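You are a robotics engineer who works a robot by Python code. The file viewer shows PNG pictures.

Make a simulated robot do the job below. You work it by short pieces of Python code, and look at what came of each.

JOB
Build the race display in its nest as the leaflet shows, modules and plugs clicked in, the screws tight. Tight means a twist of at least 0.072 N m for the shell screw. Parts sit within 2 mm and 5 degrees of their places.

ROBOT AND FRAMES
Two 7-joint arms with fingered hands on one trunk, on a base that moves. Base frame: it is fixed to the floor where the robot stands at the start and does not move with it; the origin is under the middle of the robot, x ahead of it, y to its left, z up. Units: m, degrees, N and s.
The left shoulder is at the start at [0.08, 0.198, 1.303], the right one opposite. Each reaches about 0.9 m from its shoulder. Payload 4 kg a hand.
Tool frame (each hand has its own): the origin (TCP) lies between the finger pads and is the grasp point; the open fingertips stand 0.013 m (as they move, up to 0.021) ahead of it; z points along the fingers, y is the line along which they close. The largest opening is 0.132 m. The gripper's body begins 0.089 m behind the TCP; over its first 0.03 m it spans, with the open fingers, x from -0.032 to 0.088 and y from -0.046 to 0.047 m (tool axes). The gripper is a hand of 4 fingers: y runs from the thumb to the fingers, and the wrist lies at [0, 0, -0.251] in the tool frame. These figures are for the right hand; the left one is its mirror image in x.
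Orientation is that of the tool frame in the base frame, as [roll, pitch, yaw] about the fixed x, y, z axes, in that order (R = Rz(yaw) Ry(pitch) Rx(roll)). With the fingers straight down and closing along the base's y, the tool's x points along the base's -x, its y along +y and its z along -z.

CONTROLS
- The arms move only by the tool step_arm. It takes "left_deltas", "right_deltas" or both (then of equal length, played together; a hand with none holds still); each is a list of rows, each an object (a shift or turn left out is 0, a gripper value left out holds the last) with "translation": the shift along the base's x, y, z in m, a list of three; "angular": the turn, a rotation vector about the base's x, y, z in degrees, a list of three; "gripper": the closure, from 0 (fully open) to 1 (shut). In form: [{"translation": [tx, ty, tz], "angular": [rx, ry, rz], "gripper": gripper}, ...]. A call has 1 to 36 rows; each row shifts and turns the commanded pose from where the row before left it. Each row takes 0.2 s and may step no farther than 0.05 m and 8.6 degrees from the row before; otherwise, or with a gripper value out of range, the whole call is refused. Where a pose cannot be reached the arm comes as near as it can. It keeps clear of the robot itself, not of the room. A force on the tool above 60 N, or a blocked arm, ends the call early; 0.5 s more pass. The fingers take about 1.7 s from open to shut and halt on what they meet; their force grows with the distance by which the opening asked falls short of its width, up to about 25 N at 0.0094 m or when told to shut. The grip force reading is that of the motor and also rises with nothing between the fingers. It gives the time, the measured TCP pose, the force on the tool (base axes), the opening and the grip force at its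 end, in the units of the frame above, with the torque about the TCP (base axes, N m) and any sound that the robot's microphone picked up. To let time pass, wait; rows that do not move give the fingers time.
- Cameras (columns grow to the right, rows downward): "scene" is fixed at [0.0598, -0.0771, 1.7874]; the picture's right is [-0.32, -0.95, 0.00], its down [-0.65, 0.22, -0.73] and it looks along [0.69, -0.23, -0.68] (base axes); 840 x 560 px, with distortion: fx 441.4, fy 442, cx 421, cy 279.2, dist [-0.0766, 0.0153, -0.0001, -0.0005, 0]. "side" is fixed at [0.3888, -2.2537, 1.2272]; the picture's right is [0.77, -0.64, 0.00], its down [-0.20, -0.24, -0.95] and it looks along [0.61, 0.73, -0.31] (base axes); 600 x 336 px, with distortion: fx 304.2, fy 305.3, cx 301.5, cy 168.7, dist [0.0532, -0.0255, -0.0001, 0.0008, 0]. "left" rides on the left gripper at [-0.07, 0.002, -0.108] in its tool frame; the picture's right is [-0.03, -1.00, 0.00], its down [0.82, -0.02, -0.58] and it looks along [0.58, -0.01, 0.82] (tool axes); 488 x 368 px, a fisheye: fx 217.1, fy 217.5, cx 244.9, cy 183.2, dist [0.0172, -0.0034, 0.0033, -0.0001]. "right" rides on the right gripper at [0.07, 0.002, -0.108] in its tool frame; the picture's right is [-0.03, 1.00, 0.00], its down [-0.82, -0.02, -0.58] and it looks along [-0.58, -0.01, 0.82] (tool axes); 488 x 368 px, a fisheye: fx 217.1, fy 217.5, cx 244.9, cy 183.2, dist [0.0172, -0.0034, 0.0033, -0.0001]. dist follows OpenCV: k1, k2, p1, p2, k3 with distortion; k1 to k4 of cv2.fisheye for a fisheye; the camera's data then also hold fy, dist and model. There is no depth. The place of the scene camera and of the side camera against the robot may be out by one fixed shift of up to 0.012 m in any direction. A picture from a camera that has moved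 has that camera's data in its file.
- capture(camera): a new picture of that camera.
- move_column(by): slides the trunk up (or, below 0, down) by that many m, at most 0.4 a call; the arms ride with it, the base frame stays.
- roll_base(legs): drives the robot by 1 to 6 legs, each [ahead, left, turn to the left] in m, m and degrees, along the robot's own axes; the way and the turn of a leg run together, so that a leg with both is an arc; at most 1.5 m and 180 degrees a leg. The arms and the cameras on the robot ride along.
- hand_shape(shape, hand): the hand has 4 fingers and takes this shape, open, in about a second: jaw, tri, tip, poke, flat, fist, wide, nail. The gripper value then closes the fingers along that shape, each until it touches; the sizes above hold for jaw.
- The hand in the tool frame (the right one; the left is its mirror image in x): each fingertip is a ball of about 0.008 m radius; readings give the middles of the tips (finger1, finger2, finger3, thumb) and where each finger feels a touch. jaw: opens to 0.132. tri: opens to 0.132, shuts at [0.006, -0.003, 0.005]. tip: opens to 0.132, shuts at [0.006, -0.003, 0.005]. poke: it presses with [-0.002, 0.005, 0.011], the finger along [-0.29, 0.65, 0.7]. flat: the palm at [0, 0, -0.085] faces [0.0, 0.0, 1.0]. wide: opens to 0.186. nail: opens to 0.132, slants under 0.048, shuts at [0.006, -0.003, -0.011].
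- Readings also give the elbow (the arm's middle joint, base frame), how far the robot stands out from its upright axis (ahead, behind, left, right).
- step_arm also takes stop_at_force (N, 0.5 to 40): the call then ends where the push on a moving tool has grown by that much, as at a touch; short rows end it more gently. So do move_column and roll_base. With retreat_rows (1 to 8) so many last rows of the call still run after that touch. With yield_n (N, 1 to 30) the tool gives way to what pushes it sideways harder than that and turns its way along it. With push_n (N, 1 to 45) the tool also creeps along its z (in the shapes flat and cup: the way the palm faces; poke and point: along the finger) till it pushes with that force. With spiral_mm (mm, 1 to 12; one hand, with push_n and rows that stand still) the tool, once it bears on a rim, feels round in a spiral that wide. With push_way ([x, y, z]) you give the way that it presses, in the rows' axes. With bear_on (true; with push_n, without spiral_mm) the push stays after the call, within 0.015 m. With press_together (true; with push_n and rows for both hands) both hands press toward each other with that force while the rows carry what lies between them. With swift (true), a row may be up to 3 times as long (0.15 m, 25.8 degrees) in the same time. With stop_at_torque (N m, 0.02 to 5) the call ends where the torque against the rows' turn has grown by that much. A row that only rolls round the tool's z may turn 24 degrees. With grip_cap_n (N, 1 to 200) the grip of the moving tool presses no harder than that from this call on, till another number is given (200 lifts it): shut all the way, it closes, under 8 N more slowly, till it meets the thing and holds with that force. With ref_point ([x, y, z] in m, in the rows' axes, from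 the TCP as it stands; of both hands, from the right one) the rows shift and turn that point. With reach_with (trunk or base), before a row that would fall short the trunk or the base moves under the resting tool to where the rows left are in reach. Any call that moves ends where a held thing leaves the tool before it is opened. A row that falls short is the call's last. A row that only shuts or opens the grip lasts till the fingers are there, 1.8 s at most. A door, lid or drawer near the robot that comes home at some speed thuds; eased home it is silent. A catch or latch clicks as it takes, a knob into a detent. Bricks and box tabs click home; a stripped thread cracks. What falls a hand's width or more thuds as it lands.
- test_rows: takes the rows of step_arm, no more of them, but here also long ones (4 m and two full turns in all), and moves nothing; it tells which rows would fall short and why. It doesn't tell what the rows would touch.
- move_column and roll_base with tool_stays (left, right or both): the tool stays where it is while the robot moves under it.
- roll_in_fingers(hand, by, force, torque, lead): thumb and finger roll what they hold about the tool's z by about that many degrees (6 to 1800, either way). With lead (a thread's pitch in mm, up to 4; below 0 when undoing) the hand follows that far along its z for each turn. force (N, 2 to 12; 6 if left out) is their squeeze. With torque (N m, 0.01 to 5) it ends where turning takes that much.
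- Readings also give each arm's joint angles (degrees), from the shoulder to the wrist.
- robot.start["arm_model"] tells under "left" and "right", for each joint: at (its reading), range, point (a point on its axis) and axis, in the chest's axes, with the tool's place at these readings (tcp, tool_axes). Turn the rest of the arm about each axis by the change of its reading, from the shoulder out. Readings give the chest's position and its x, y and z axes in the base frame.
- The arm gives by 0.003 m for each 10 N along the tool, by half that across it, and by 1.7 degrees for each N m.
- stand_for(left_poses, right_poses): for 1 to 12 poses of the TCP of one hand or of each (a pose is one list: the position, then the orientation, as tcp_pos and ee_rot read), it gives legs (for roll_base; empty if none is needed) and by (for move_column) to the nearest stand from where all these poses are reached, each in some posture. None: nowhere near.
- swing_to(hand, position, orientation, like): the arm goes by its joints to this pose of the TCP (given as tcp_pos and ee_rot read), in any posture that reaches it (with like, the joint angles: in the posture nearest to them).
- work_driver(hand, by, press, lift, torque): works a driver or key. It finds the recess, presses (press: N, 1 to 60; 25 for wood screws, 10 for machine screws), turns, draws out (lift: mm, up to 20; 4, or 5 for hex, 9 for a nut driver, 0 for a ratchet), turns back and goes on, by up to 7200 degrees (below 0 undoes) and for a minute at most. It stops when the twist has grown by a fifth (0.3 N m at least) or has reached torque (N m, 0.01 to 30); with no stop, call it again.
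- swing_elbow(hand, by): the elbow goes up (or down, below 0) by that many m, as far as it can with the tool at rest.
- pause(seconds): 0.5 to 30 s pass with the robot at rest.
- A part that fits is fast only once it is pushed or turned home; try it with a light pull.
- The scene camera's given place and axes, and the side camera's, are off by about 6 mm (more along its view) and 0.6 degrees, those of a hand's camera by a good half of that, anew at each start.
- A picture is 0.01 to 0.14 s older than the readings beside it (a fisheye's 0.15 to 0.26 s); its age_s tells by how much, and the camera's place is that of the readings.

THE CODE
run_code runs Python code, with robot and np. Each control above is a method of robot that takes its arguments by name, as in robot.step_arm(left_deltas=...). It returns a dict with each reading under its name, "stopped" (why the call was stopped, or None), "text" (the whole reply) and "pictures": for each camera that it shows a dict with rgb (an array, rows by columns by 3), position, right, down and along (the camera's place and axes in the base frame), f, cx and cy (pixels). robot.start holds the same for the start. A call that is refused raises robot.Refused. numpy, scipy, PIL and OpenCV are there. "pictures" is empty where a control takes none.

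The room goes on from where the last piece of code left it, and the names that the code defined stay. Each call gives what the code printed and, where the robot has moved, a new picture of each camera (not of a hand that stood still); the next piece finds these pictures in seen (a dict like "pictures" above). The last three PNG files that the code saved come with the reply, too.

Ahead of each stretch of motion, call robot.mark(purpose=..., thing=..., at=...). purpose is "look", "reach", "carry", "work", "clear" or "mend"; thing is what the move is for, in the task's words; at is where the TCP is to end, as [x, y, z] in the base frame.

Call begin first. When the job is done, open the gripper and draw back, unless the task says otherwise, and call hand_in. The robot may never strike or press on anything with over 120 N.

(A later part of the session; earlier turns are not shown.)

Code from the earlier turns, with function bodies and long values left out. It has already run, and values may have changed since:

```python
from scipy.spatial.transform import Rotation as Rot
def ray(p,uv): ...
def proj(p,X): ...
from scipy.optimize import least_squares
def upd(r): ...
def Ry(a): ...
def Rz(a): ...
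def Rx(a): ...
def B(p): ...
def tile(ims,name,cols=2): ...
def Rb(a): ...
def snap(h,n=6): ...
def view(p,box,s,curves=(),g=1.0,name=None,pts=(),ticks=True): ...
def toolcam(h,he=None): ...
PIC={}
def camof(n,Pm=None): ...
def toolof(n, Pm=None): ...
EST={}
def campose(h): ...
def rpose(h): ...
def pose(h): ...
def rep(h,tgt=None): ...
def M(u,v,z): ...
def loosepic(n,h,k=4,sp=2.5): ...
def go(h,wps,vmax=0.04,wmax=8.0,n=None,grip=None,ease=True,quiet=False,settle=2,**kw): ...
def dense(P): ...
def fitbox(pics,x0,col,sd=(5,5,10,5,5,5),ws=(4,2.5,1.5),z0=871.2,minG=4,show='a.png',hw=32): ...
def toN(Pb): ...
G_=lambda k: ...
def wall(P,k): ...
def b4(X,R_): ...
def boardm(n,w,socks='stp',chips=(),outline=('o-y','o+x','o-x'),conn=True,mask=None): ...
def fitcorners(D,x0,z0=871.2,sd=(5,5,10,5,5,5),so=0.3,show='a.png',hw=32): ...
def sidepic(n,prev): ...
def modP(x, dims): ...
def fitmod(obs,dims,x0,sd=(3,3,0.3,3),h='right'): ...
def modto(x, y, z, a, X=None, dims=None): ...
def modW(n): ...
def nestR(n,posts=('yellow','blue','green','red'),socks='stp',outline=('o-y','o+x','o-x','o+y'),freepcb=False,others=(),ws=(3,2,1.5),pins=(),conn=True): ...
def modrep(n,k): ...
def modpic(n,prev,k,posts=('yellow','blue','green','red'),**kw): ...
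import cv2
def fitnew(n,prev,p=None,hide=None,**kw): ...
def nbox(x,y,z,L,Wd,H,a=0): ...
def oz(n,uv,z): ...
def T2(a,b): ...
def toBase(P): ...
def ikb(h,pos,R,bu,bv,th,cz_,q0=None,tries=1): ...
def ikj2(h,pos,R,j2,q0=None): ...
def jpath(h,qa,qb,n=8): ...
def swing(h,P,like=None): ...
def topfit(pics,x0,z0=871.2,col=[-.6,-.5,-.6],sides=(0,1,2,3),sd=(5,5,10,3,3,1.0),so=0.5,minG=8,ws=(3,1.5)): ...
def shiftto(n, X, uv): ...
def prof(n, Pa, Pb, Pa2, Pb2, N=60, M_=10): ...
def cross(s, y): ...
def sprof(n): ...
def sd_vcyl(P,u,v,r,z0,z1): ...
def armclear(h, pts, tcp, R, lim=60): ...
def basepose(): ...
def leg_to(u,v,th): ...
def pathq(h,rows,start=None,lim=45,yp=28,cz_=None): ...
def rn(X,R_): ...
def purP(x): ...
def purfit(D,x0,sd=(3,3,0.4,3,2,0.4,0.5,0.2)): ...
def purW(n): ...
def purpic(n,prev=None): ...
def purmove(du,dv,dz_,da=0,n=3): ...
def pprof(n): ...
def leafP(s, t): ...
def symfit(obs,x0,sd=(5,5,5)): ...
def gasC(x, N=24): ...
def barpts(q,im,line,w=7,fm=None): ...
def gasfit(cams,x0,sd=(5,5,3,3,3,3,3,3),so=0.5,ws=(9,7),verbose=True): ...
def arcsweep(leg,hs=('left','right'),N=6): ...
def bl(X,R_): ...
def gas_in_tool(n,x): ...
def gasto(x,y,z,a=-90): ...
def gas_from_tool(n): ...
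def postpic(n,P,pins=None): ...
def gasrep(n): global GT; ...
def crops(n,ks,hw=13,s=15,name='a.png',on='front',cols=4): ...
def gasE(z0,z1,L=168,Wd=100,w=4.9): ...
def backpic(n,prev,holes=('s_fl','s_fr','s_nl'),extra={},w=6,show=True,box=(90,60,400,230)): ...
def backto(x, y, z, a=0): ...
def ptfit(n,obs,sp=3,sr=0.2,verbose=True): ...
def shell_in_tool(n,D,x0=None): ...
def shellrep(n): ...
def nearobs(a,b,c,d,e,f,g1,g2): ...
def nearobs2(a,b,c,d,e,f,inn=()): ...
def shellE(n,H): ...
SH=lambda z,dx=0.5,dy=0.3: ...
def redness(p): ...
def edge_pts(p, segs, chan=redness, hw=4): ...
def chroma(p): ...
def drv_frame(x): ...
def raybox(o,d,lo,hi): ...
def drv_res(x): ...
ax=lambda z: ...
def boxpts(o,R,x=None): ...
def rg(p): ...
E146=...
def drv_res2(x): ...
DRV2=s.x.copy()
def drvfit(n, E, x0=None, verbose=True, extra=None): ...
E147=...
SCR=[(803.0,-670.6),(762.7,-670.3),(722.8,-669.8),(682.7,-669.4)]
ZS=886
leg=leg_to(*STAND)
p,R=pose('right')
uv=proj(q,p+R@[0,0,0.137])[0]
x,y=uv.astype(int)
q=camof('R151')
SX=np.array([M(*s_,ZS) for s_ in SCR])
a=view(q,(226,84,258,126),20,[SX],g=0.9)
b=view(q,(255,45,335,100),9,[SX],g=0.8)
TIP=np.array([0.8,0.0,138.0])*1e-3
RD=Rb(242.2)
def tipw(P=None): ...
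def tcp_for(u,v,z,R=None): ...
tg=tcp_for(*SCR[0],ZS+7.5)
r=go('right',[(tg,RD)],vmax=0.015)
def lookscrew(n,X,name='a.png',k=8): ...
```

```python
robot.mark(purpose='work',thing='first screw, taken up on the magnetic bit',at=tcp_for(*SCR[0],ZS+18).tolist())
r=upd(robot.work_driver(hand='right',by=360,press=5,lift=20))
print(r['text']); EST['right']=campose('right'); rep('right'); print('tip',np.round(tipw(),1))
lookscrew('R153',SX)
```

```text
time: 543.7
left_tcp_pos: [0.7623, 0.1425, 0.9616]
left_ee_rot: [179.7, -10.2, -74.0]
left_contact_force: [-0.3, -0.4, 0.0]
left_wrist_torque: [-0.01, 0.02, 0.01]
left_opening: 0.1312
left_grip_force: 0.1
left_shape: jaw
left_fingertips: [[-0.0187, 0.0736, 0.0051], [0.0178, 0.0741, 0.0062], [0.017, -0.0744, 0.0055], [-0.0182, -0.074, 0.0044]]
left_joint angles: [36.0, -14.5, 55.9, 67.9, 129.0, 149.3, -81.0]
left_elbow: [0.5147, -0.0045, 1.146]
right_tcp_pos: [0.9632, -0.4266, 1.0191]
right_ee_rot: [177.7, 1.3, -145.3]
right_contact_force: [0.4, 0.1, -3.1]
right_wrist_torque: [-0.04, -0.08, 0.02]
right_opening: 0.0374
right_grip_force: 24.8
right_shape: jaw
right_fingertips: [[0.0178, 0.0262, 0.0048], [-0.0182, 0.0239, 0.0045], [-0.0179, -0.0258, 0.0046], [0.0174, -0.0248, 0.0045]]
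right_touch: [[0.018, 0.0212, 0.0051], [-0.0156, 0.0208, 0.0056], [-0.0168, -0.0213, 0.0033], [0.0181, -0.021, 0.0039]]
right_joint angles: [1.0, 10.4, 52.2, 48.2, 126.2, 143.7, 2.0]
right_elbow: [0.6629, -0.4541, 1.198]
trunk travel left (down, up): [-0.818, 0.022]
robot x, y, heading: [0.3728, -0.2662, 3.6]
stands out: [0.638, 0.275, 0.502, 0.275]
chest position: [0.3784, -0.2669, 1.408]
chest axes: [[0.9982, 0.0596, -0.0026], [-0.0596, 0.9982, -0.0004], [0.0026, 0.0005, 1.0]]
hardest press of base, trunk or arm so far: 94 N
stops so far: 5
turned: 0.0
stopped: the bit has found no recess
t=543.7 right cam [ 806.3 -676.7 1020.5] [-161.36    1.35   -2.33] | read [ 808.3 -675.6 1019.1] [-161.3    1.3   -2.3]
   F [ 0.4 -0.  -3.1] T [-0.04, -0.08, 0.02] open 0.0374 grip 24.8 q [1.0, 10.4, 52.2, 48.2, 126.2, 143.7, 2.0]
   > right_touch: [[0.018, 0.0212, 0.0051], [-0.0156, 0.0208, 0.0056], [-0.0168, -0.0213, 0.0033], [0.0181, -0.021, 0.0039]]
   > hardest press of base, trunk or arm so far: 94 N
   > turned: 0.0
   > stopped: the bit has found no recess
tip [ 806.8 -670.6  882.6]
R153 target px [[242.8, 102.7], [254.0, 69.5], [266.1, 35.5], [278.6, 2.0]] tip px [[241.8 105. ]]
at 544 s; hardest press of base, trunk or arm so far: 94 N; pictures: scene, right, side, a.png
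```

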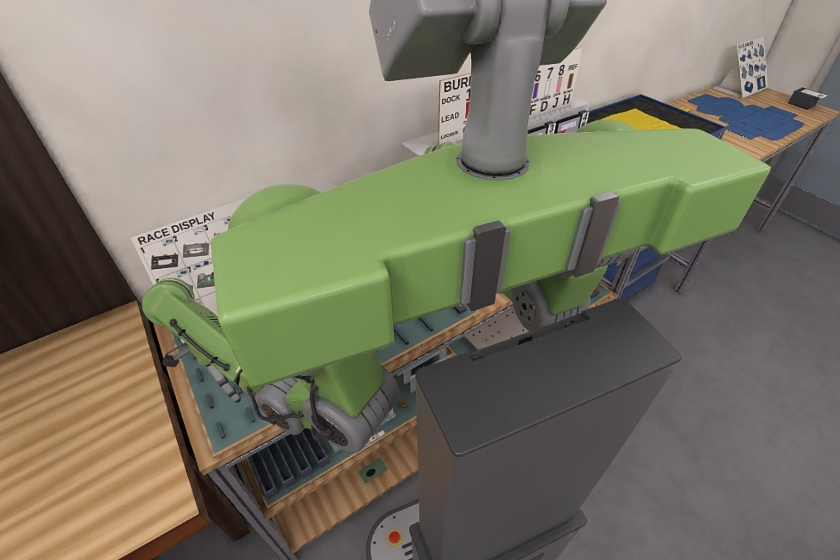

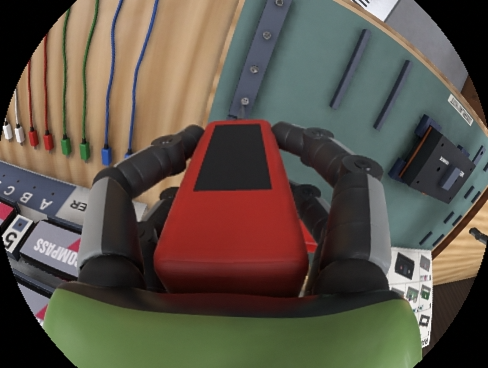

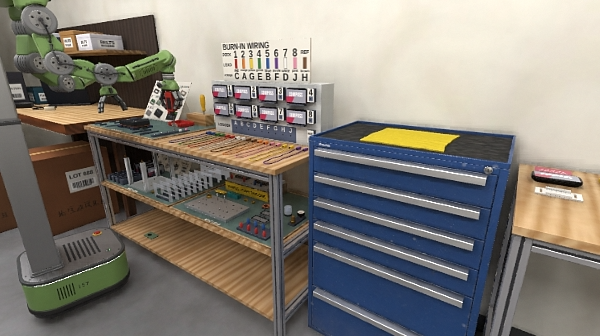

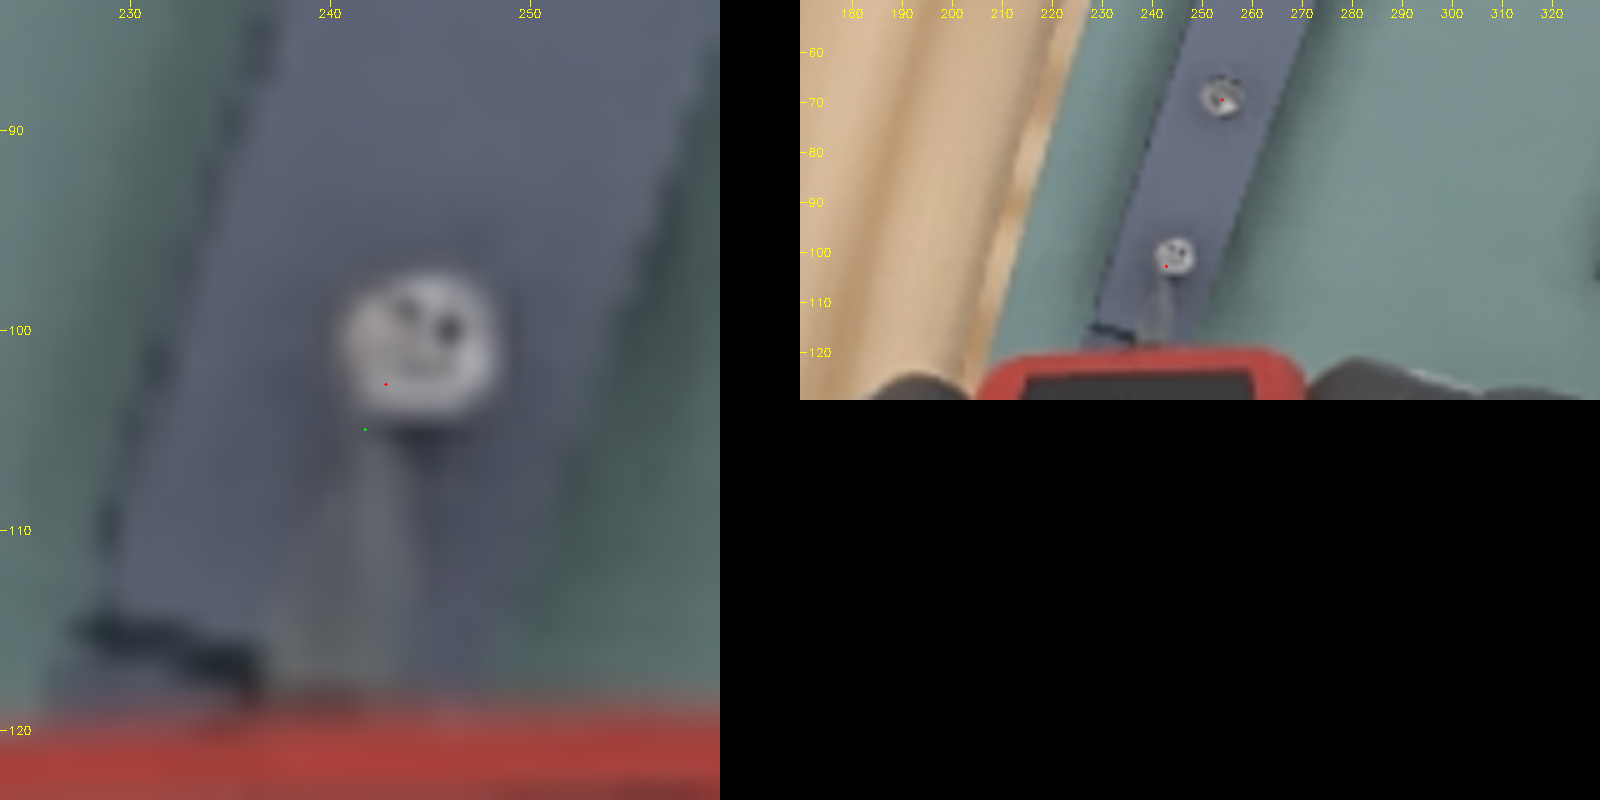

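```python
loosepic('R153','right',20); q=camof('R153')
def enh(p,box,s,lo=None,hi=None,name=None):
    x0,y0,x1,y1=box; f=p.get('f32',p['rgb'].astype(np.float32))[y0:y1,x0:x1]
    lo=np.percentile(f,0.5) if lo is None else lo; hi=np.percentile(f,99.8) if hi is None else hi
    im=np.clip((cv2.resize(f,None,fx=s,fy=s,interpolation=cv2.INTER_LANCZOS4)-lo)/(hi-lo)*255,0,255).astype(np.uint8)
    st=5
    for x in range((x0//st+1)*st,x1,st): X=int((x-x0+.5)*s); cv2.line(im,(X,0),(X,6),(255,255,0)); cv2.putText(im,str(x),(X-12,17),0,0.38,(255,255,0))
    for y in range((y0//st+1)*st,y1,st): Y=int((y-y0+.5)*s); cv2.line(im,(0,Y),(6,Y),(255,255,0)); cv2.putText(im,str(y),(8,Y+4),0,0.38,(255,255,0))
    return im
tile([enh(PIC['R153'],(230,92,256,122),18,60,170),enh(PIC['R152'],(230,92,256,122),18,60,170),enh(PIC['R151'],(230,92,256,122),18,60,140)],'a.png',3)
loosepic('L64','left',12); ql=camof('L64'); uv=proj(ql,SX); print(uv)
sd=[robot.capture(camera='side')['pictures']['side'] for i in range(10)]; sdm=dict(sd[0]); sdm['f32']=np.mean([s_['rgb'] for s_ in sd],0).astype(np.float32); uvs=proj(sdm,SX); print(uvs); x,y=uvs[0].astype(int)
tile([enh(PIC['L64'],(232,285,272,305),16),enh(sdm,(x-20,y-35,x+20,y+10),14)],'b.png',2)
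```

```text
[[250.1076 298.7306]
 [237.1193 298.3999]
 [224.2777 297.8139]
 [211.4717 296.9952]]
[[175.5872 128.663 ]
 [169.2432 129.7454]
 [162.701  130.8524]
 [155.8825 132.0089]]
at 544 s; hardest press of base, trunk or arm so far: 94 N; pictures: a.png, b.png
```

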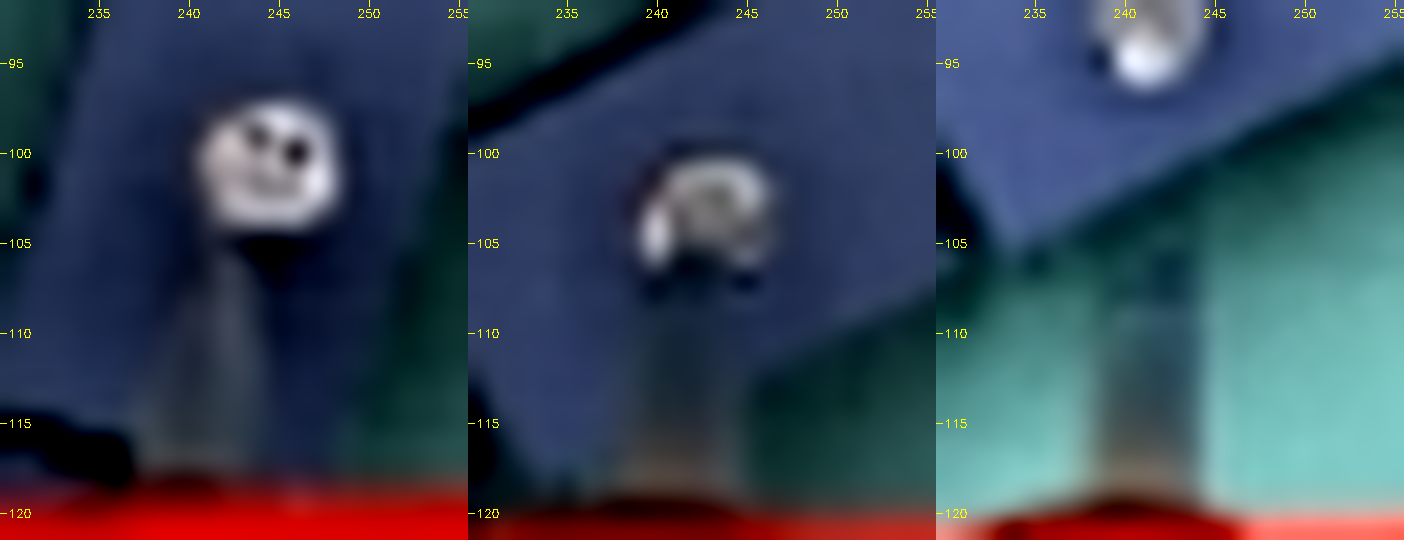

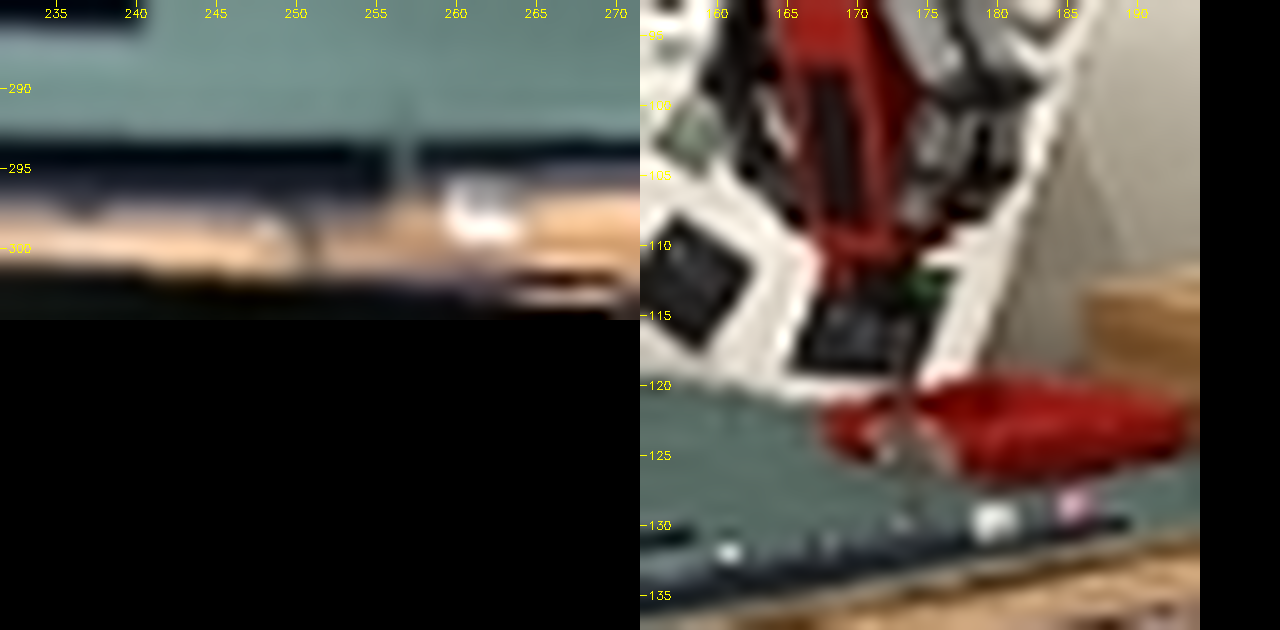

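```python
r=upd(robot.pause(seconds=1.0)); print([l for l in r['text'].split('\n') if 'right' in l and ('force' in l or 'torque' in l)])
def padcorners(n):
    p=PIC[n]; f=p['f32'][...,0]
    ch=lambda p:p['f32'][...,0]
    # rough corners from the dark blob
    m=(f<80).astype(np.uint8); m[:105]=0; m[215:]=0
    nl,lab=cv2.connectedComponents(m); k=lab[160,235]; ys,xs=np.where(lab==k)
    c=[(xs[i],ys[i]) for i in (np.argmin(xs+ys),np.argmax(xs-ys),np.argmax(xs+ys),np.argmin(xs-ys))]
    c=np.array(c,float); segs=[(c[i]+(c[(i+1)%4]-c[i])*0.1,c[i]+(c[(i+1)%4]-c[i])*0.9,10) for i in range(4)]
    return [edge_pts(p,[s_],ch,2.0) for s_ in segs]
def bodyedges(n):
    p=PIC[n]; m=(rg(p)>35).astype(np.uint8); m[:112]=0
    E=[]
    for y in (150,165,178,215,230,245):
        xs=np.where(m[y,150:315])[0]+150
        E.append(edge_pts(p,[((xs.min()-.5+.36,y-1),(xs.min()-.5-.36,y+1),1)],rg,2.5)[0]); E.append(edge_pts(p,[((xs.max()+.5-.27,y-1),(xs.max()+.5+.27,y+1),1)],rg,2.5)[0])
    for x in (220,226,252,258):
        ys=np.where(m[112:135,x])[0]+112; E.append(edge_pts(p,[((x-1,ys.min()-.5),(x+1,ys.min()-.5),1)],rg,2.0)[0])
    return np.array(E)
for n in ('R147','R148','R151','R152','R153'):
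    P=padcorners(n); print(n,[np.round(e.mean(0),2).tolist() for e in P])
```

```text
['right_contact_force: [0.6, 0.2, -3.0]', 'right_mean force: [0.2, -0.31, -3.17]', 'right_wrist_torque: [0.02, -0.05, -0.02]', 'right_grip_force: 25.1']
R147 [[238.48, 127.77], [267.09, 161.39], [235.01, 196.57], [206.55, 162.87]]
R148 [[237.49, 126.89], [264.32, 160.45], [231.01, 195.09], [203.83, 161.27]]
R151 [[236.47, 126.38], [264.17, 159.39], [231.51, 194.07], [203.87, 160.8]]
R152 [[236.47, 126.33], [264.18, 159.39], [231.01, 194.01], [203.57, 160.86]]
R153 [[236.47, 124.38], [264.81, 155.85], [232.01, 189.2], [204.01, 157.34]]
at 545 s; hardest press of base, trunk or arm so far: 94 N; pictures: scene, side
```

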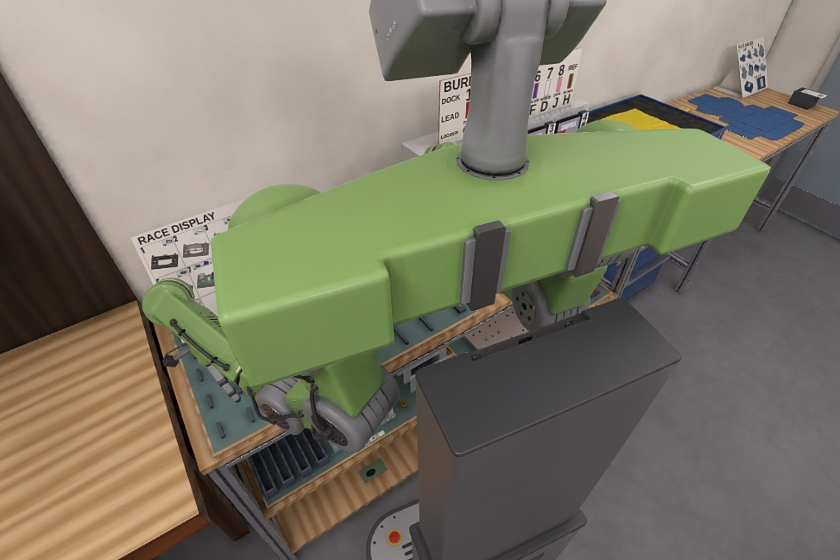

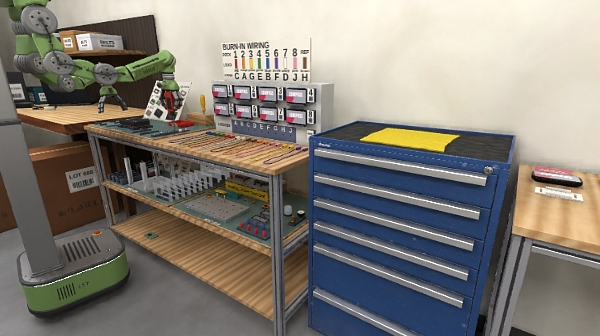

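```python
p,R=pose('right')
robot.mark(purpose='mend',thing='first screw, leaning in its holder',at=(p-R[:,2]*0.006).tolist())
r=go('right',[(p-R[:,2]*0.006,R)],vmax=0.003)
lookscrew('R154',SX,k=16)
loosepic('L65','left',12)
tile([enh(PIC['R153'],(230,90,256,122),18,60,170),enh(PIC['R154'],(230,90,256,122),18,60,170),enh(PIC['L65'],(232,285,262,305),16)],'b.png',3)
```

```text
t=545.8 right cam [ 807.2 -676.5 1027.5] [-161.25    1.28   -2.37] | read [ 806.7 -675.5 1027.4] [-161.3    1.3   -2.4] | aim [ 806.3 -677.  1026.5] [-161.36    1.35   -2.33]
   F [-0.1 -0.4 -3.3] T [0.0, 0.0, -0.04] open 0.0374 grip 25.0 q [1.0, 10.4, 53.4, 47.5, 125.2, 145.0, 0.9]
   > left_mean force: [-0.28, 0.04, 0.28]
   > right_mean force: [0.17, 0.29, -2.81]
   > right_touch: [[0.0185, 0.0205, 0.0049], [-0.0162, 0.02, 0.0049], [-0.0158, -0.0212, 0.0036], [0.0179, -0.0207, 0.0031]]
   > hardest press of base, trunk or arm so far: 94 N
R154 target px [[242.6, 100.6], [253.6, 68.2], [265.4, 35.2], [277.6, 2.6]] tip px [[241.8 105. ]]
Traceback (most recent call last):
  File "code374", line 4, in <module>
    lookscrew('R154',SX,k=16)
    ~~~~~~~~~^^^^^^^^^^^^^^^^
  File "code370", line 14, in lookscrew
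    a=view(q,(224,84,260,124),20,[np.array(X).reshape(-1,3),t[None]],g=0.9); b=view(q,(170,50,330,130),5,[np.array(X).reshape(-1,3)],g=0.8)
  File "code13", line 27, in view
    x0,y0,x1,y1=box; im=cz(p,box,s,g).copy(); q=cor(p) if 'hand' in p else p
                        ~~^^^^^^^^^^^
  File "code10", line 11, in cz
    return enh(c,g)
TypeError: enh() missing 1 required positional argument: 's'
at 546 s; hardest press of base, trunk or arm so far: 94 N; pictures: scene, right, side
```

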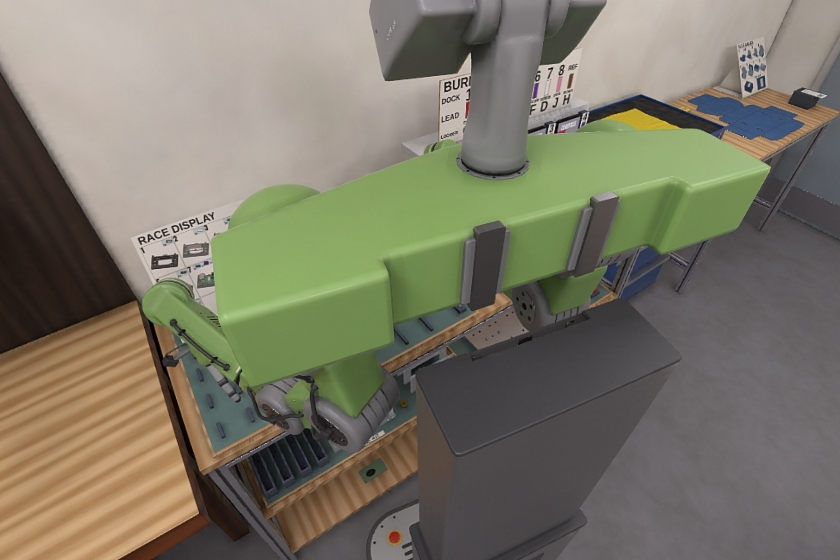

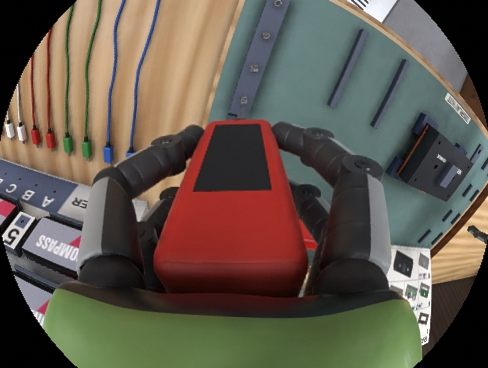

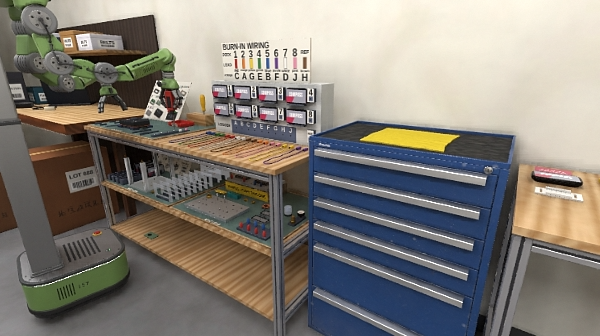

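```python
zoom=enh
def enh(c,g=1.0): return (np.clip(np.asarray(c,np.float32)/255,0,1)**g*255).astype(np.uint8)
lookscrew('R154',SX,k=16)
loosepic('L65','left',12)
tile([zoom(PIC['R153'],(230,90,256,122),18,60,170),zoom(PIC['R154'],(230,90,256,122),18,60,170),zoom(PIC['L65'],(232,285,262,305),16)],'b.png',3)
```

```text
R154 target px [[242.6, 100.6], [253.6, 68.2], [265.4, 35.2], [277.6, 2.6]] tip px [[241.8 105. ]]
at 546 s; hardest press of base, trunk or arm so far: 94 N; pictures: a.png, b.png
```

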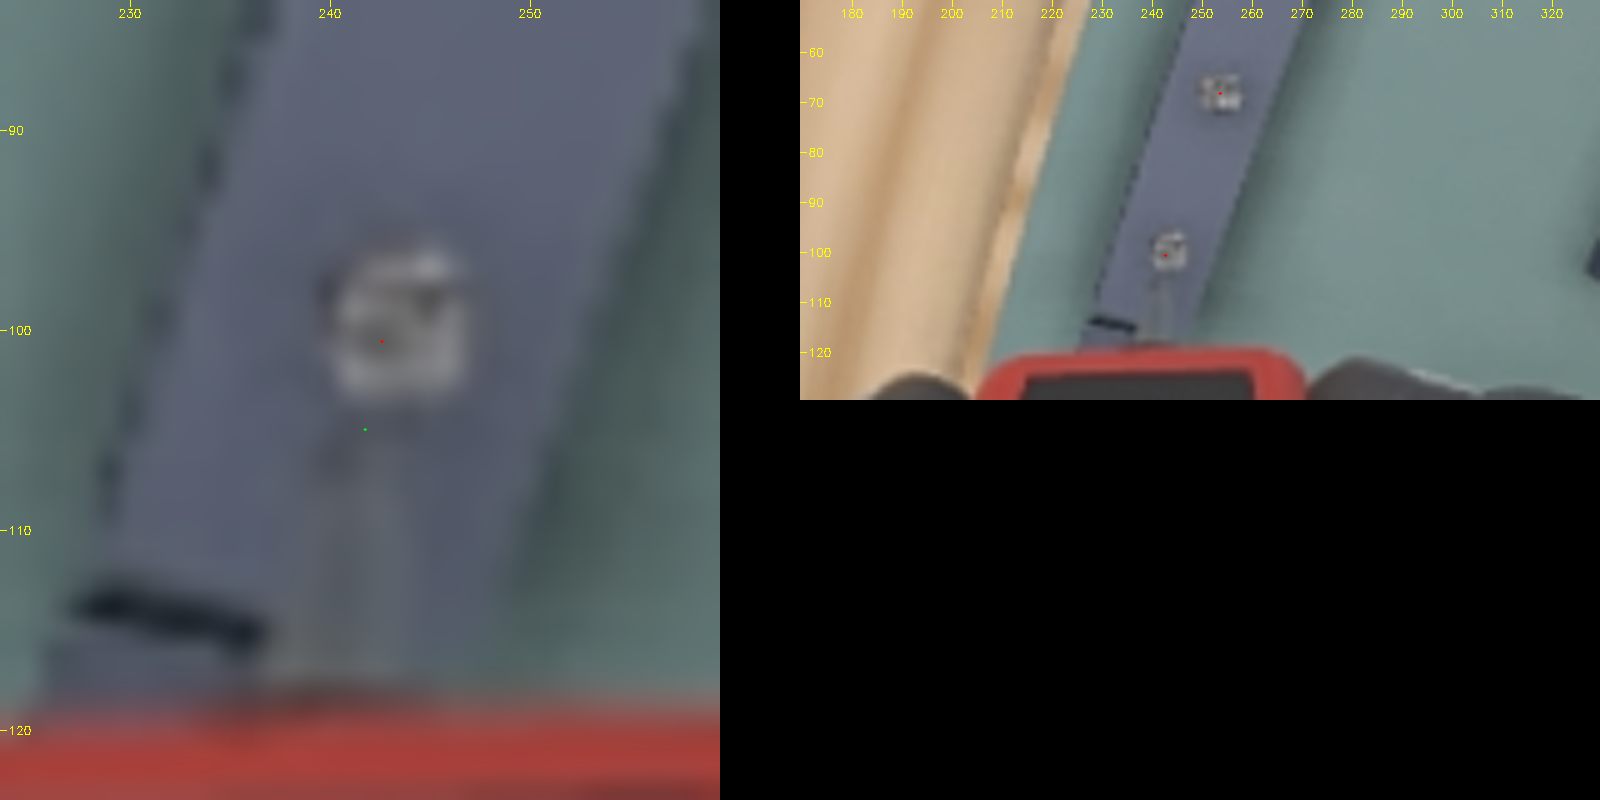

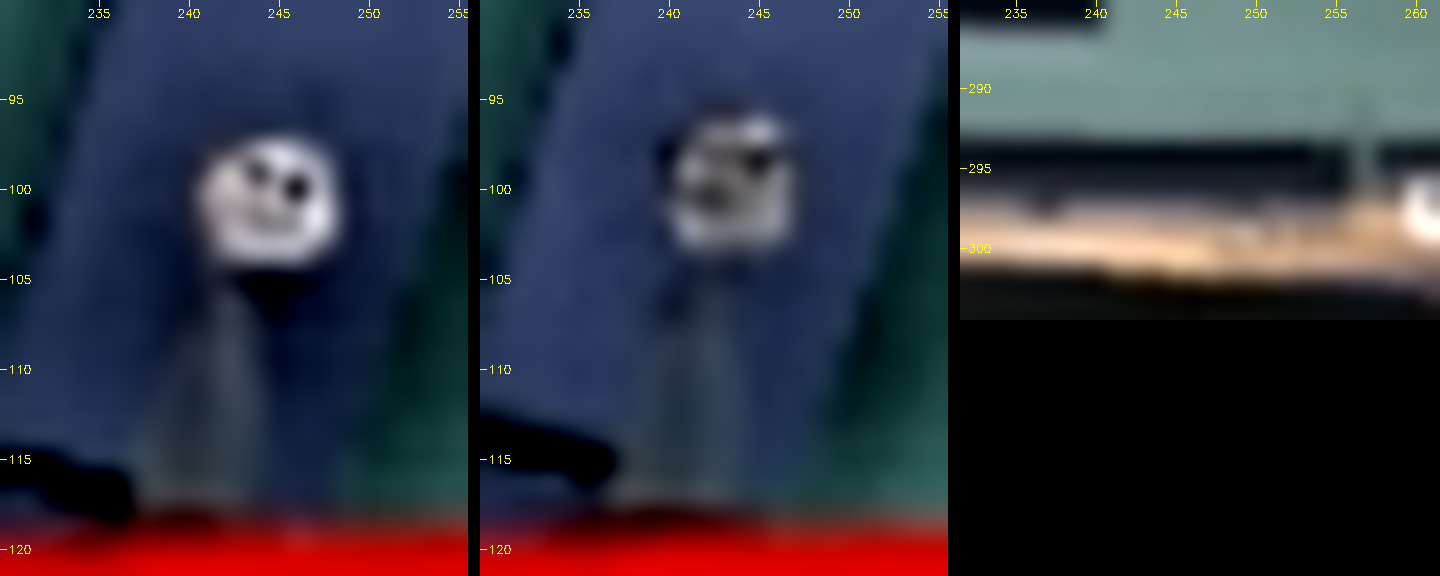

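```python
def padedges(n,seed=None):
    p=PIC[n]; f=p['f32'][...,0]; ch=lambda p:p['f32'][...,0]
    m=(f<80).astype(np.uint8); m[:105]=0; m[215:]=0
    nl,lab=cv2.connectedComponents(m); k=lab[seed or (150,235)]; ys,xs=np.where(lab==k)
    c=np.array([(xs[i],ys[i]) for i in (np.argmin(xs+ys),np.argmax(xs-ys),np.argmax(xs+ys),np.argmin(xs-ys))],float)+[[-.5,-.5],[.5,-.5],[.5,.5],[-.5,.5]]
    segs=[(c[i]+(c[(i+1)%4]-c[i])*0.1,c[i]+(c[(i+1)%4]-c[i])*0.9,10) for i in range(4)]
    return [edge_pts(p,[s_],ch,2.0) for s_ in segs]
def padres(q,o,R,P,g):
    # g: plane x, half width, z near the top, z near the tip (mm)
    out=[]; c=R.T@(q['position']-o)*1000
    for k,E in enumerate(P):
        d=ray(q,E)@R; t=(g[0]-c[0])/d[:,0]; X=c+d*t[:,None]
        if k in (0,2):
            e=X[:,2]-(g[3] if k==0 else g[2]); out.append(e*217*(c[0]-g[0])/t**2)
        else: out.append((X[:,1]-(g[1] if k==1 else -g[1]))*217/t)
    return np.concatenate(out)
def drvfr(x):
    R=Ry(x[3])@Rx(x[4])@Rz(x[5]); return np.array([x[0],x[1],0])*1e-3+R[:,2]*x[2]*1e-3,R
def raybox2(o,d,lo,hi):
    t=np.linspace(0.03,0.2,341); X=o+d[:,None,:]*t[None,:,None]; D=np.linalg.norm(np.maximum(np.maximum(lo-X,X-hi),0),axis=2)
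    i=np.clip(D.argmin(1),1,len(t)-2); k=np.arange(len(d)); a,b,c=D[k,i-1],D[k,i],D[k,i+1]
    return b-(a-c)**2/(8*np.maximum(a-2*b+c,1e-9))
qt=toolcam('right'); wu,wv,b0,b1,rr=DRV2[5:10]*1e-3
LO=np.array([-wv/2+rr,-wu/2+rr,rr]); HI=np.array([wv/2-rr,wu/2-rr,b1-b0-rr])
PD={n:padedges(n) for n in ('R146','R147')}; PD['R146']=padedges('R146',(135,235)); BE={'R146':E146,'R147':E147}
def f(x):
    out=[]
    for i,n in enumerate(('R146','R147')):
        xx=x[4+6*i:10+6*i]; o_,R_=drvfr(xx)
        out.append(padres(qt,o_,R_,PD[n],x[:4])/0.3); out.append((raybox2(R_.T@(qt['position']-o_),ray(qt,BE[n])@R_,LO,HI)-rr)*1000/0.25)
    o_,R_=drvfr(x[4:10]); out.append((proj(qt,o_)[0]-[233.5,243.2])/0.6)
    out.append([(x[7]-0.21)/0.15,(x[8]-0.33)/0.15,(x[13]-x[7]-0.08)/0.08,(x[14]-x[8])/0.08,(x[15]-x[9])/0.15,(x[0]-21.0)/0.5,(x[12]-x[6]+27.8)/1.0])
    return np.concatenate(out)
s=least_squares(f,[21,12,31,92,0.3,-0.4,-56.6,0.2,0.3,0.3,0.3,0.9,-85,0.2,0.3,0.3],loss='soft_l1',jac='3-point',diff_step=1e-3)
print(np.round(s.x,2)); print(np.round(np.sqrt(np.diag(np.linalg.pinv(s.jac.T@s.jac))),2)); print(np.round(np.abs(s.fun).mean(),2))
PADG=s.x[:4].copy()
def seat(n,L=None,verbose=True):
    P=padedges(n); E=bodyedges(n)
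    def f(x):
        o_,R_=drvfr(x); return np.r_[padres(qt,o_,R_,P,PADG)/0.3,(raybox2(R_.T@(qt['position']-o_),ray(qt,E)@R_,LO,HI)-rr)*1000/0.3]
    s=least_squares(f,[0.3,0.1,-84,0.2,0.3,0.3],loss='soft_l1',jac='3-point',diff_step=1e-3); o_,R_=drvfr(s.x); t=o_+R_[:,2]*(L or LD)*1e-3
    if verbose: print(n,np.round(s.x,2),'sd',np.round(np.sqrt(np.diag(np.linalg.pinv(s.jac.T@s.jac))),2),'mean res',np.round(np.abs(s.fun).mean(),2),'tip',np.round(t*1000,1),'px',np.round(proj(qt,t)[0],1))
    return t,R_
LD=219
for n in ('R148','R149','R150','R151','R152','R153','R154'): seat(n)
```

```text
[ 20.86  12.98  30.52  94.81   0.11  -0.51 -56.61   0.09   0.39   0.17   0.25   0.85 -84.91  -0.15   0.43   0.12]
[0.38 0.11 0.72 1.18 0.12 0.07 0.14 0.12 0.08 0.22 0.13 0.09 0.32 0.14 0.08 0.22]
0.39
R148 [  0.88   0.08 -85.01  -0.23  -0.24  -0.11] sd [0.08 0.13 0.18 0.08 0.11 0.3 ] mean res 1.95 tip [  0.3   0.6 134. ] px [242.3 106.2]
R149 [  1.26   0.03 -84.82  -0.12  -0.04  -0.16] sd [0.08 0.14 0.19 0.09 0.12 0.32] mean res 1.88 tip [  1.    0.1 134.2] px [241.8 105.7]
R150 [  1.18  -0.16 -84.3   -0.15   0.01   0.44] sd [0.08 0.14 0.19 0.09 0.12 0.32] mean res 0.55 tip [  0.8  -0.2 134.7] px [241.6 105.7]
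R151 [  1.05  -0.11 -84.62  -0.18   0.11  -0.09] sd [0.08 0.13 0.18 0.08 0.11 0.3 ] mean res 0.37 tip [  0.6  -0.4 134.4] px [241.4 105.9]
R152 [  1.19  -0.07 -84.91  -0.28   0.03  -0.16] sd [0.08 0.13 0.18 0.08 0.11 0.3 ] mean res 0.33 tip [  0.5  -0.1 134.1] px [241.6 106.1]
R153 [  2.35  -0.11 -84.66  -0.8    0.45   0.2 ] sd [0.08 0.13 0.2  0.08 0.11 0.3 ] mean res 1.03 tip [  0.5  -1.2 134.3] px [240.7 106.1]
R154 [  2.37  -0.1  -84.74  -0.58   0.4    0.17] sd [0.08 0.13 0.2  0.09 0.12 0.31] mean res 1.12 tip [  1.   -1.  134.3] px [240.8 105.7]
at 546 s; hardest press of base, trunk or arm so far: 94 N; pictures: none, as the robot has not moved
```

```python
def bodyedges(n):
    p=PIC[n]; m=(rg(p)>30).astype(np.uint8); m[:112]=0
    E=[]
    for y in (160,170,180,210,220,230,240,250):
        xl=235
        while m[y,xl-1] or xl>190 and not m[y,xl:236].any() or (xl>200 and y<200 and not m[y,xl]): xl-=1
        xs=np.where(m[y,152:312])[0]+152
        for x,sl in ((xs.min()-.5,-.37),(xs.max()+.5,.27)): E.append(edge_pts(p,[((x-sl,y-1),(x+sl,y+1),1)],rg,2.5)[0])
    for x in (220,226,252,258):
        ys=np.where(m[112:135,x])[0]+112; E.append(edge_pts(p,[((x-1,ys.min()-.5),(x+1,ys.min()-.5),1)],rg,2.0)[0])
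    return np.array(E)
def seat(n,L=None,verbose=True,show=False):
    P=padedges(n); E=bodyedges(n)
    def f(x):
        o_,R_=drvfr(x); return np.r_[padres(qt,o_,R_,P,PADG)/0.3,(raybox2(R_.T@(qt['position']-o_),ray(qt,E)@R_,LO,HI)-rr)*1000/0.15]
    s=least_squares(f,[0.3,0.1,-84,0.2,0.3,0.3],loss='cauchy',jac='3-point',diff_step=1e-3); o_,R_=drvfr(s.x); t=o_+R_[:,2]*(L or LD)*1e-3
    if verbose: print(n,np.round(s.x,2),'med res',np.round(np.median(np.abs(s.fun)),2),'tip',np.round(t*1000,1),'px',np.round(proj(qt,t)[0],1))
    if show: print(np.round(s.fun,1)); return view(camof(n),(150,110,320,300),4,g=0.8,pts=np.vstack(P+[E]))
    return t,R_
tile([seat('R152',show=True),seat('R154',show=True)],'a.png')
```

```text
R152 [  1.25  -0.03 -85.12  -0.37   0.    -0.17] med res 0.42 tip [  0.4  -0.  133.9] px [241.7 106.2]
[ 0.3  0.1  0.   0.1  0.1  0.3  0.4  0.5  0.4  1.1 -0.4 -0.6 -1.  -0.8 -0.2 -0.7 -0.8 -0.2 -0.4 -0.4 -0.8 -0.5 -0.1  0.1  0.3 -0.   0.2 -0.1  0.2 -0.   0.2  0.7  0.5  0.6  0.6  0.3  0.7 -0.   0.2
 -0.2 -0.8  1.5 -0.8  0.3  0.7  2.5  0.9  1.   1.   0.3  1.4  0.1  0.6  0.6  0.2  0.4 -0.4  1.4 -0.8 -1. ]
R154 [  2.37  -0.05 -84.8   -0.61   0.33   0.14] med res 0.47 tip [  0.9  -0.8 134.2] px [241.  105.7]
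[-0.2  0.3  0.4  0.5  0.4  0.3  0.2  0.2  0.4  0.8 -0.5 -0.5 -0.3 -0.7 -0.9 -0.7 -0.4  0.  -0.2 -0.5 -0.3 -0.7 -0.4 -0.1  0.2  0.4  0.5  0.2 -0.3  0.1  0.4  0.4  0.9  0.6  0.8  0.4  0.7  0.1  0.4
 -0.3  6.   1.4  4.9  1.4 46.3  1.6  2.   1.9  2.3  7.2  2.5 13.3  1.9 16.9  2.4  4.3 -0.3 -0.8 -0.  -0.5]
at 546 s; hardest press of base, trunk or arm so far: 94 N; pictures: a.png
```

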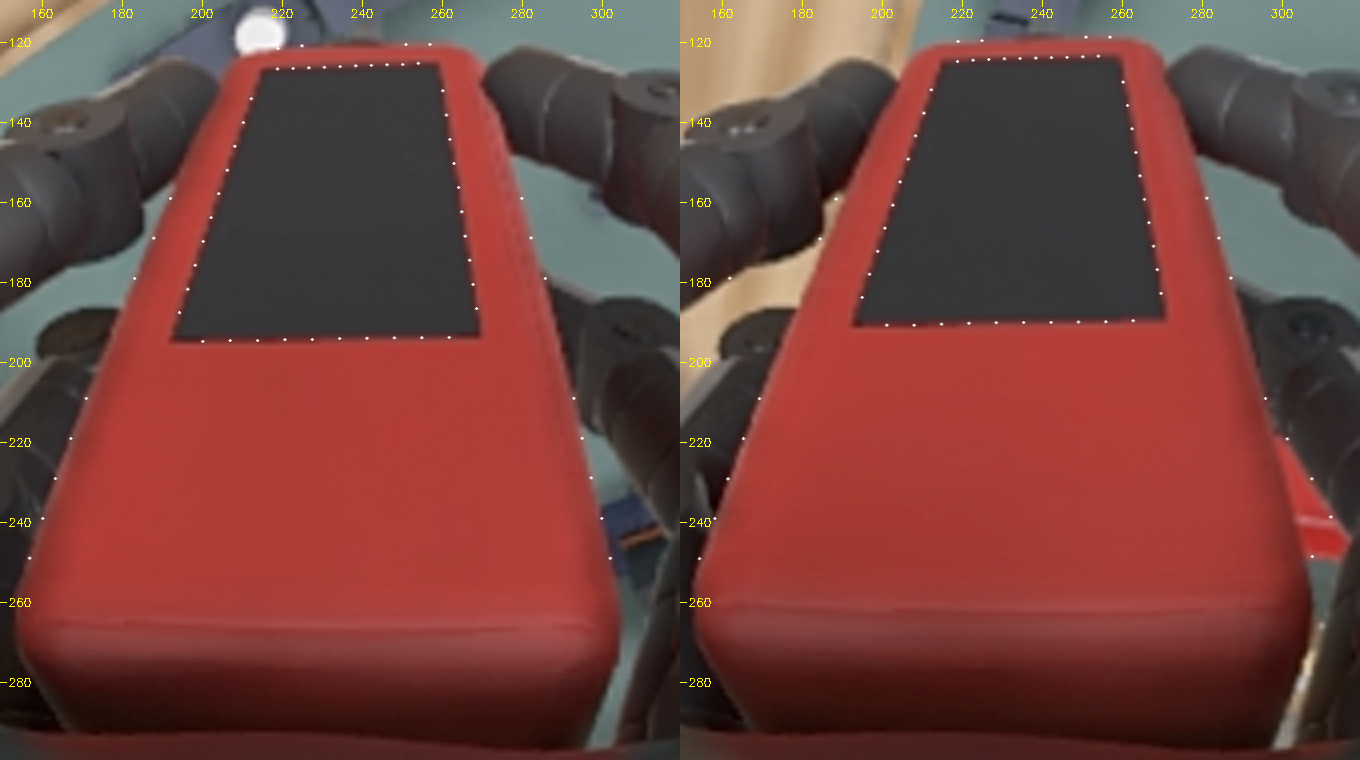

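```python
for n,t in (('R148',438.0),('R149',440.1),('R150',442.3),('R151',447.5),('R152',450.1),('R153',543.7),('R154',545.8)):
    p=PIC[n]; ch=lambda p:p['f32'][...,0]; y0=194.5 if t<500 else 189.3; y1=126.4 if t<500 else 124.4
    a=edge_pts(p,[((200,y0+.3),(262,y0-.3),40)],ch,3.0)[:,1].mean(); b=edge_pts(p,[((218,y1+.5),(255,y1-.5),30)],ch,2.5)[:,1].mean()
    print(n,t,round(a,2),round(b,2),np.round(p['tips']*1000,1).tolist())
```

```text
R148 438.0 195.38 126.46 [[17.8, 26.2, 4.8], [-18.3, 25.9, 5.1], [-18.6, -26.1, 4.7], [18.7, -25.8, 4.2]]
R149 440.1 194.66 126.07 [[17.8, 26.2, 4.8], [-18.2, 23.9, 4.5], [-18.6, -26.1, 4.7], [18.7, -25.8, 4.2]]
R150 442.3 194.06 125.68 [[17.8, 26.2, 4.8], [-18.2, 23.9, 4.5], [-18.6, -26.1, 4.7], [18.7, -25.8, 4.2]]
R151 447.5 194.58 125.97 [[17.8, 26.2, 4.8], [-18.2, 23.9, 4.5], [-17.7, -25.1, 4.7], [17.8, -25.7, 4.3]]
R152 450.1 194.46 125.89 [[17.8, 26.2, 4.8], [-18.2, 23.9, 4.5], [-17.7, -25.1, 4.7], [17.8, -25.7, 4.3]]
R153 543.7 189.85 124.0 [[17.8, 26.2, 4.8], [-18.2, 23.9, 4.5], [-17.9, -25.8, 4.6], [17.4, -24.8, 4.5]]
R154 545.8 190.24 123.97 [[17.8, 26.2, 4.8], [-18.2, 23.9, 4.5], [-17.9, -25.8, 4.6], [17.4, -24.8, 4.5]]
at 546 s; hardest press of base, trunk or arm so far: 94 N; pictures: none, as the robot has not moved
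```

```python
TIP,RDT=seat('R154')
def upright(yaw):
    # tool orientation that stands the driver's axis straight down
    R=Rb(yaw); a=R@RDT[:,2]; rv=np.cross(a,[0,0,-1.0]); return Rot.from_rotvec(rv).as_matrix()@R
RD=upright(198.7)
s1=oz('R154',(243.3,100.0),ZS); print(s1,'tip now',np.round(tipw(),1))
tg=tcp_for(s1[0],s1[1],ZS+6.5)
robot.mark(purpose='mend',thing='first screw',at=tg.tolist())
r=go('right',[(tg,RD)],vmax=0.004,wmax=1.5)
print('tip',np.round(tipw(),1),'read',np.round(tipw(rpose('right')),1))
lookscrew('R155',SX,k=16); seat('R155')
tile([zoom(PIC['R155'],(230,90,256,122),18,60,170),zoom(snap('left',12),(232,285,262,305),16)],'b.png',3)
```

```text
R154 [  2.37  -0.05 -84.8   -0.61   0.33   0.14] med res 0.47 tip [  0.9  -0.8 134.2] px [241.  105.7]
[ 802.1 -670.   886. ] tip now [ 807.6 -671.4  893.4]
t=546.9 right cam [ 804.  -668.2 1024.8] [-161.27   -0.86   -0.46] | read [ 804.3 -667.3 1026.1] [-161.2   -0.8   -0.5] | aim [ 804.3 -669.2 1026.7] [-161.3    -0.61   -0.33]
   F [ 0.4 -0.1 -3.4] T [-0.02, -0.01, 0.02] open 0.0374 grip 25.1 q [-1.2, 9.8, 54.4, 46.7, 121.7, 145.7, 1.5]
   > left_mean force: [-0.46, 0.06, 0.0]
   > right_mean force: [-0.35, -0.37, -2.62]
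   > right_touch: [[0.0174, 0.0206, 0.0048], [-0.0161, 0.0215, 0.0056], [-0.0161, -0.0207, 0.0039], [0.0184, -0.0208, 0.0032]]
   > hardest press of base, trunk or arm so far: 94 N
tip [ 801.1 -668.9  890.7] read [ 801.6 -667.8  891.9]
R155 target px [[239.1, 105.8], [249.9, 73.2], [261.6, 40.0], [273.6, 7.2]] tip px [[241.  105.7]]
R155 [  2.38   0.01 -84.79  -0.68   0.35  -0.08] med res 0.46 tip [  0.8  -0.8 134.2] px [241.  105.8]
at 547 s; hardest press of base, trunk or arm so far: 94 N; pictures: scene, right, side, a.png, b.png
```

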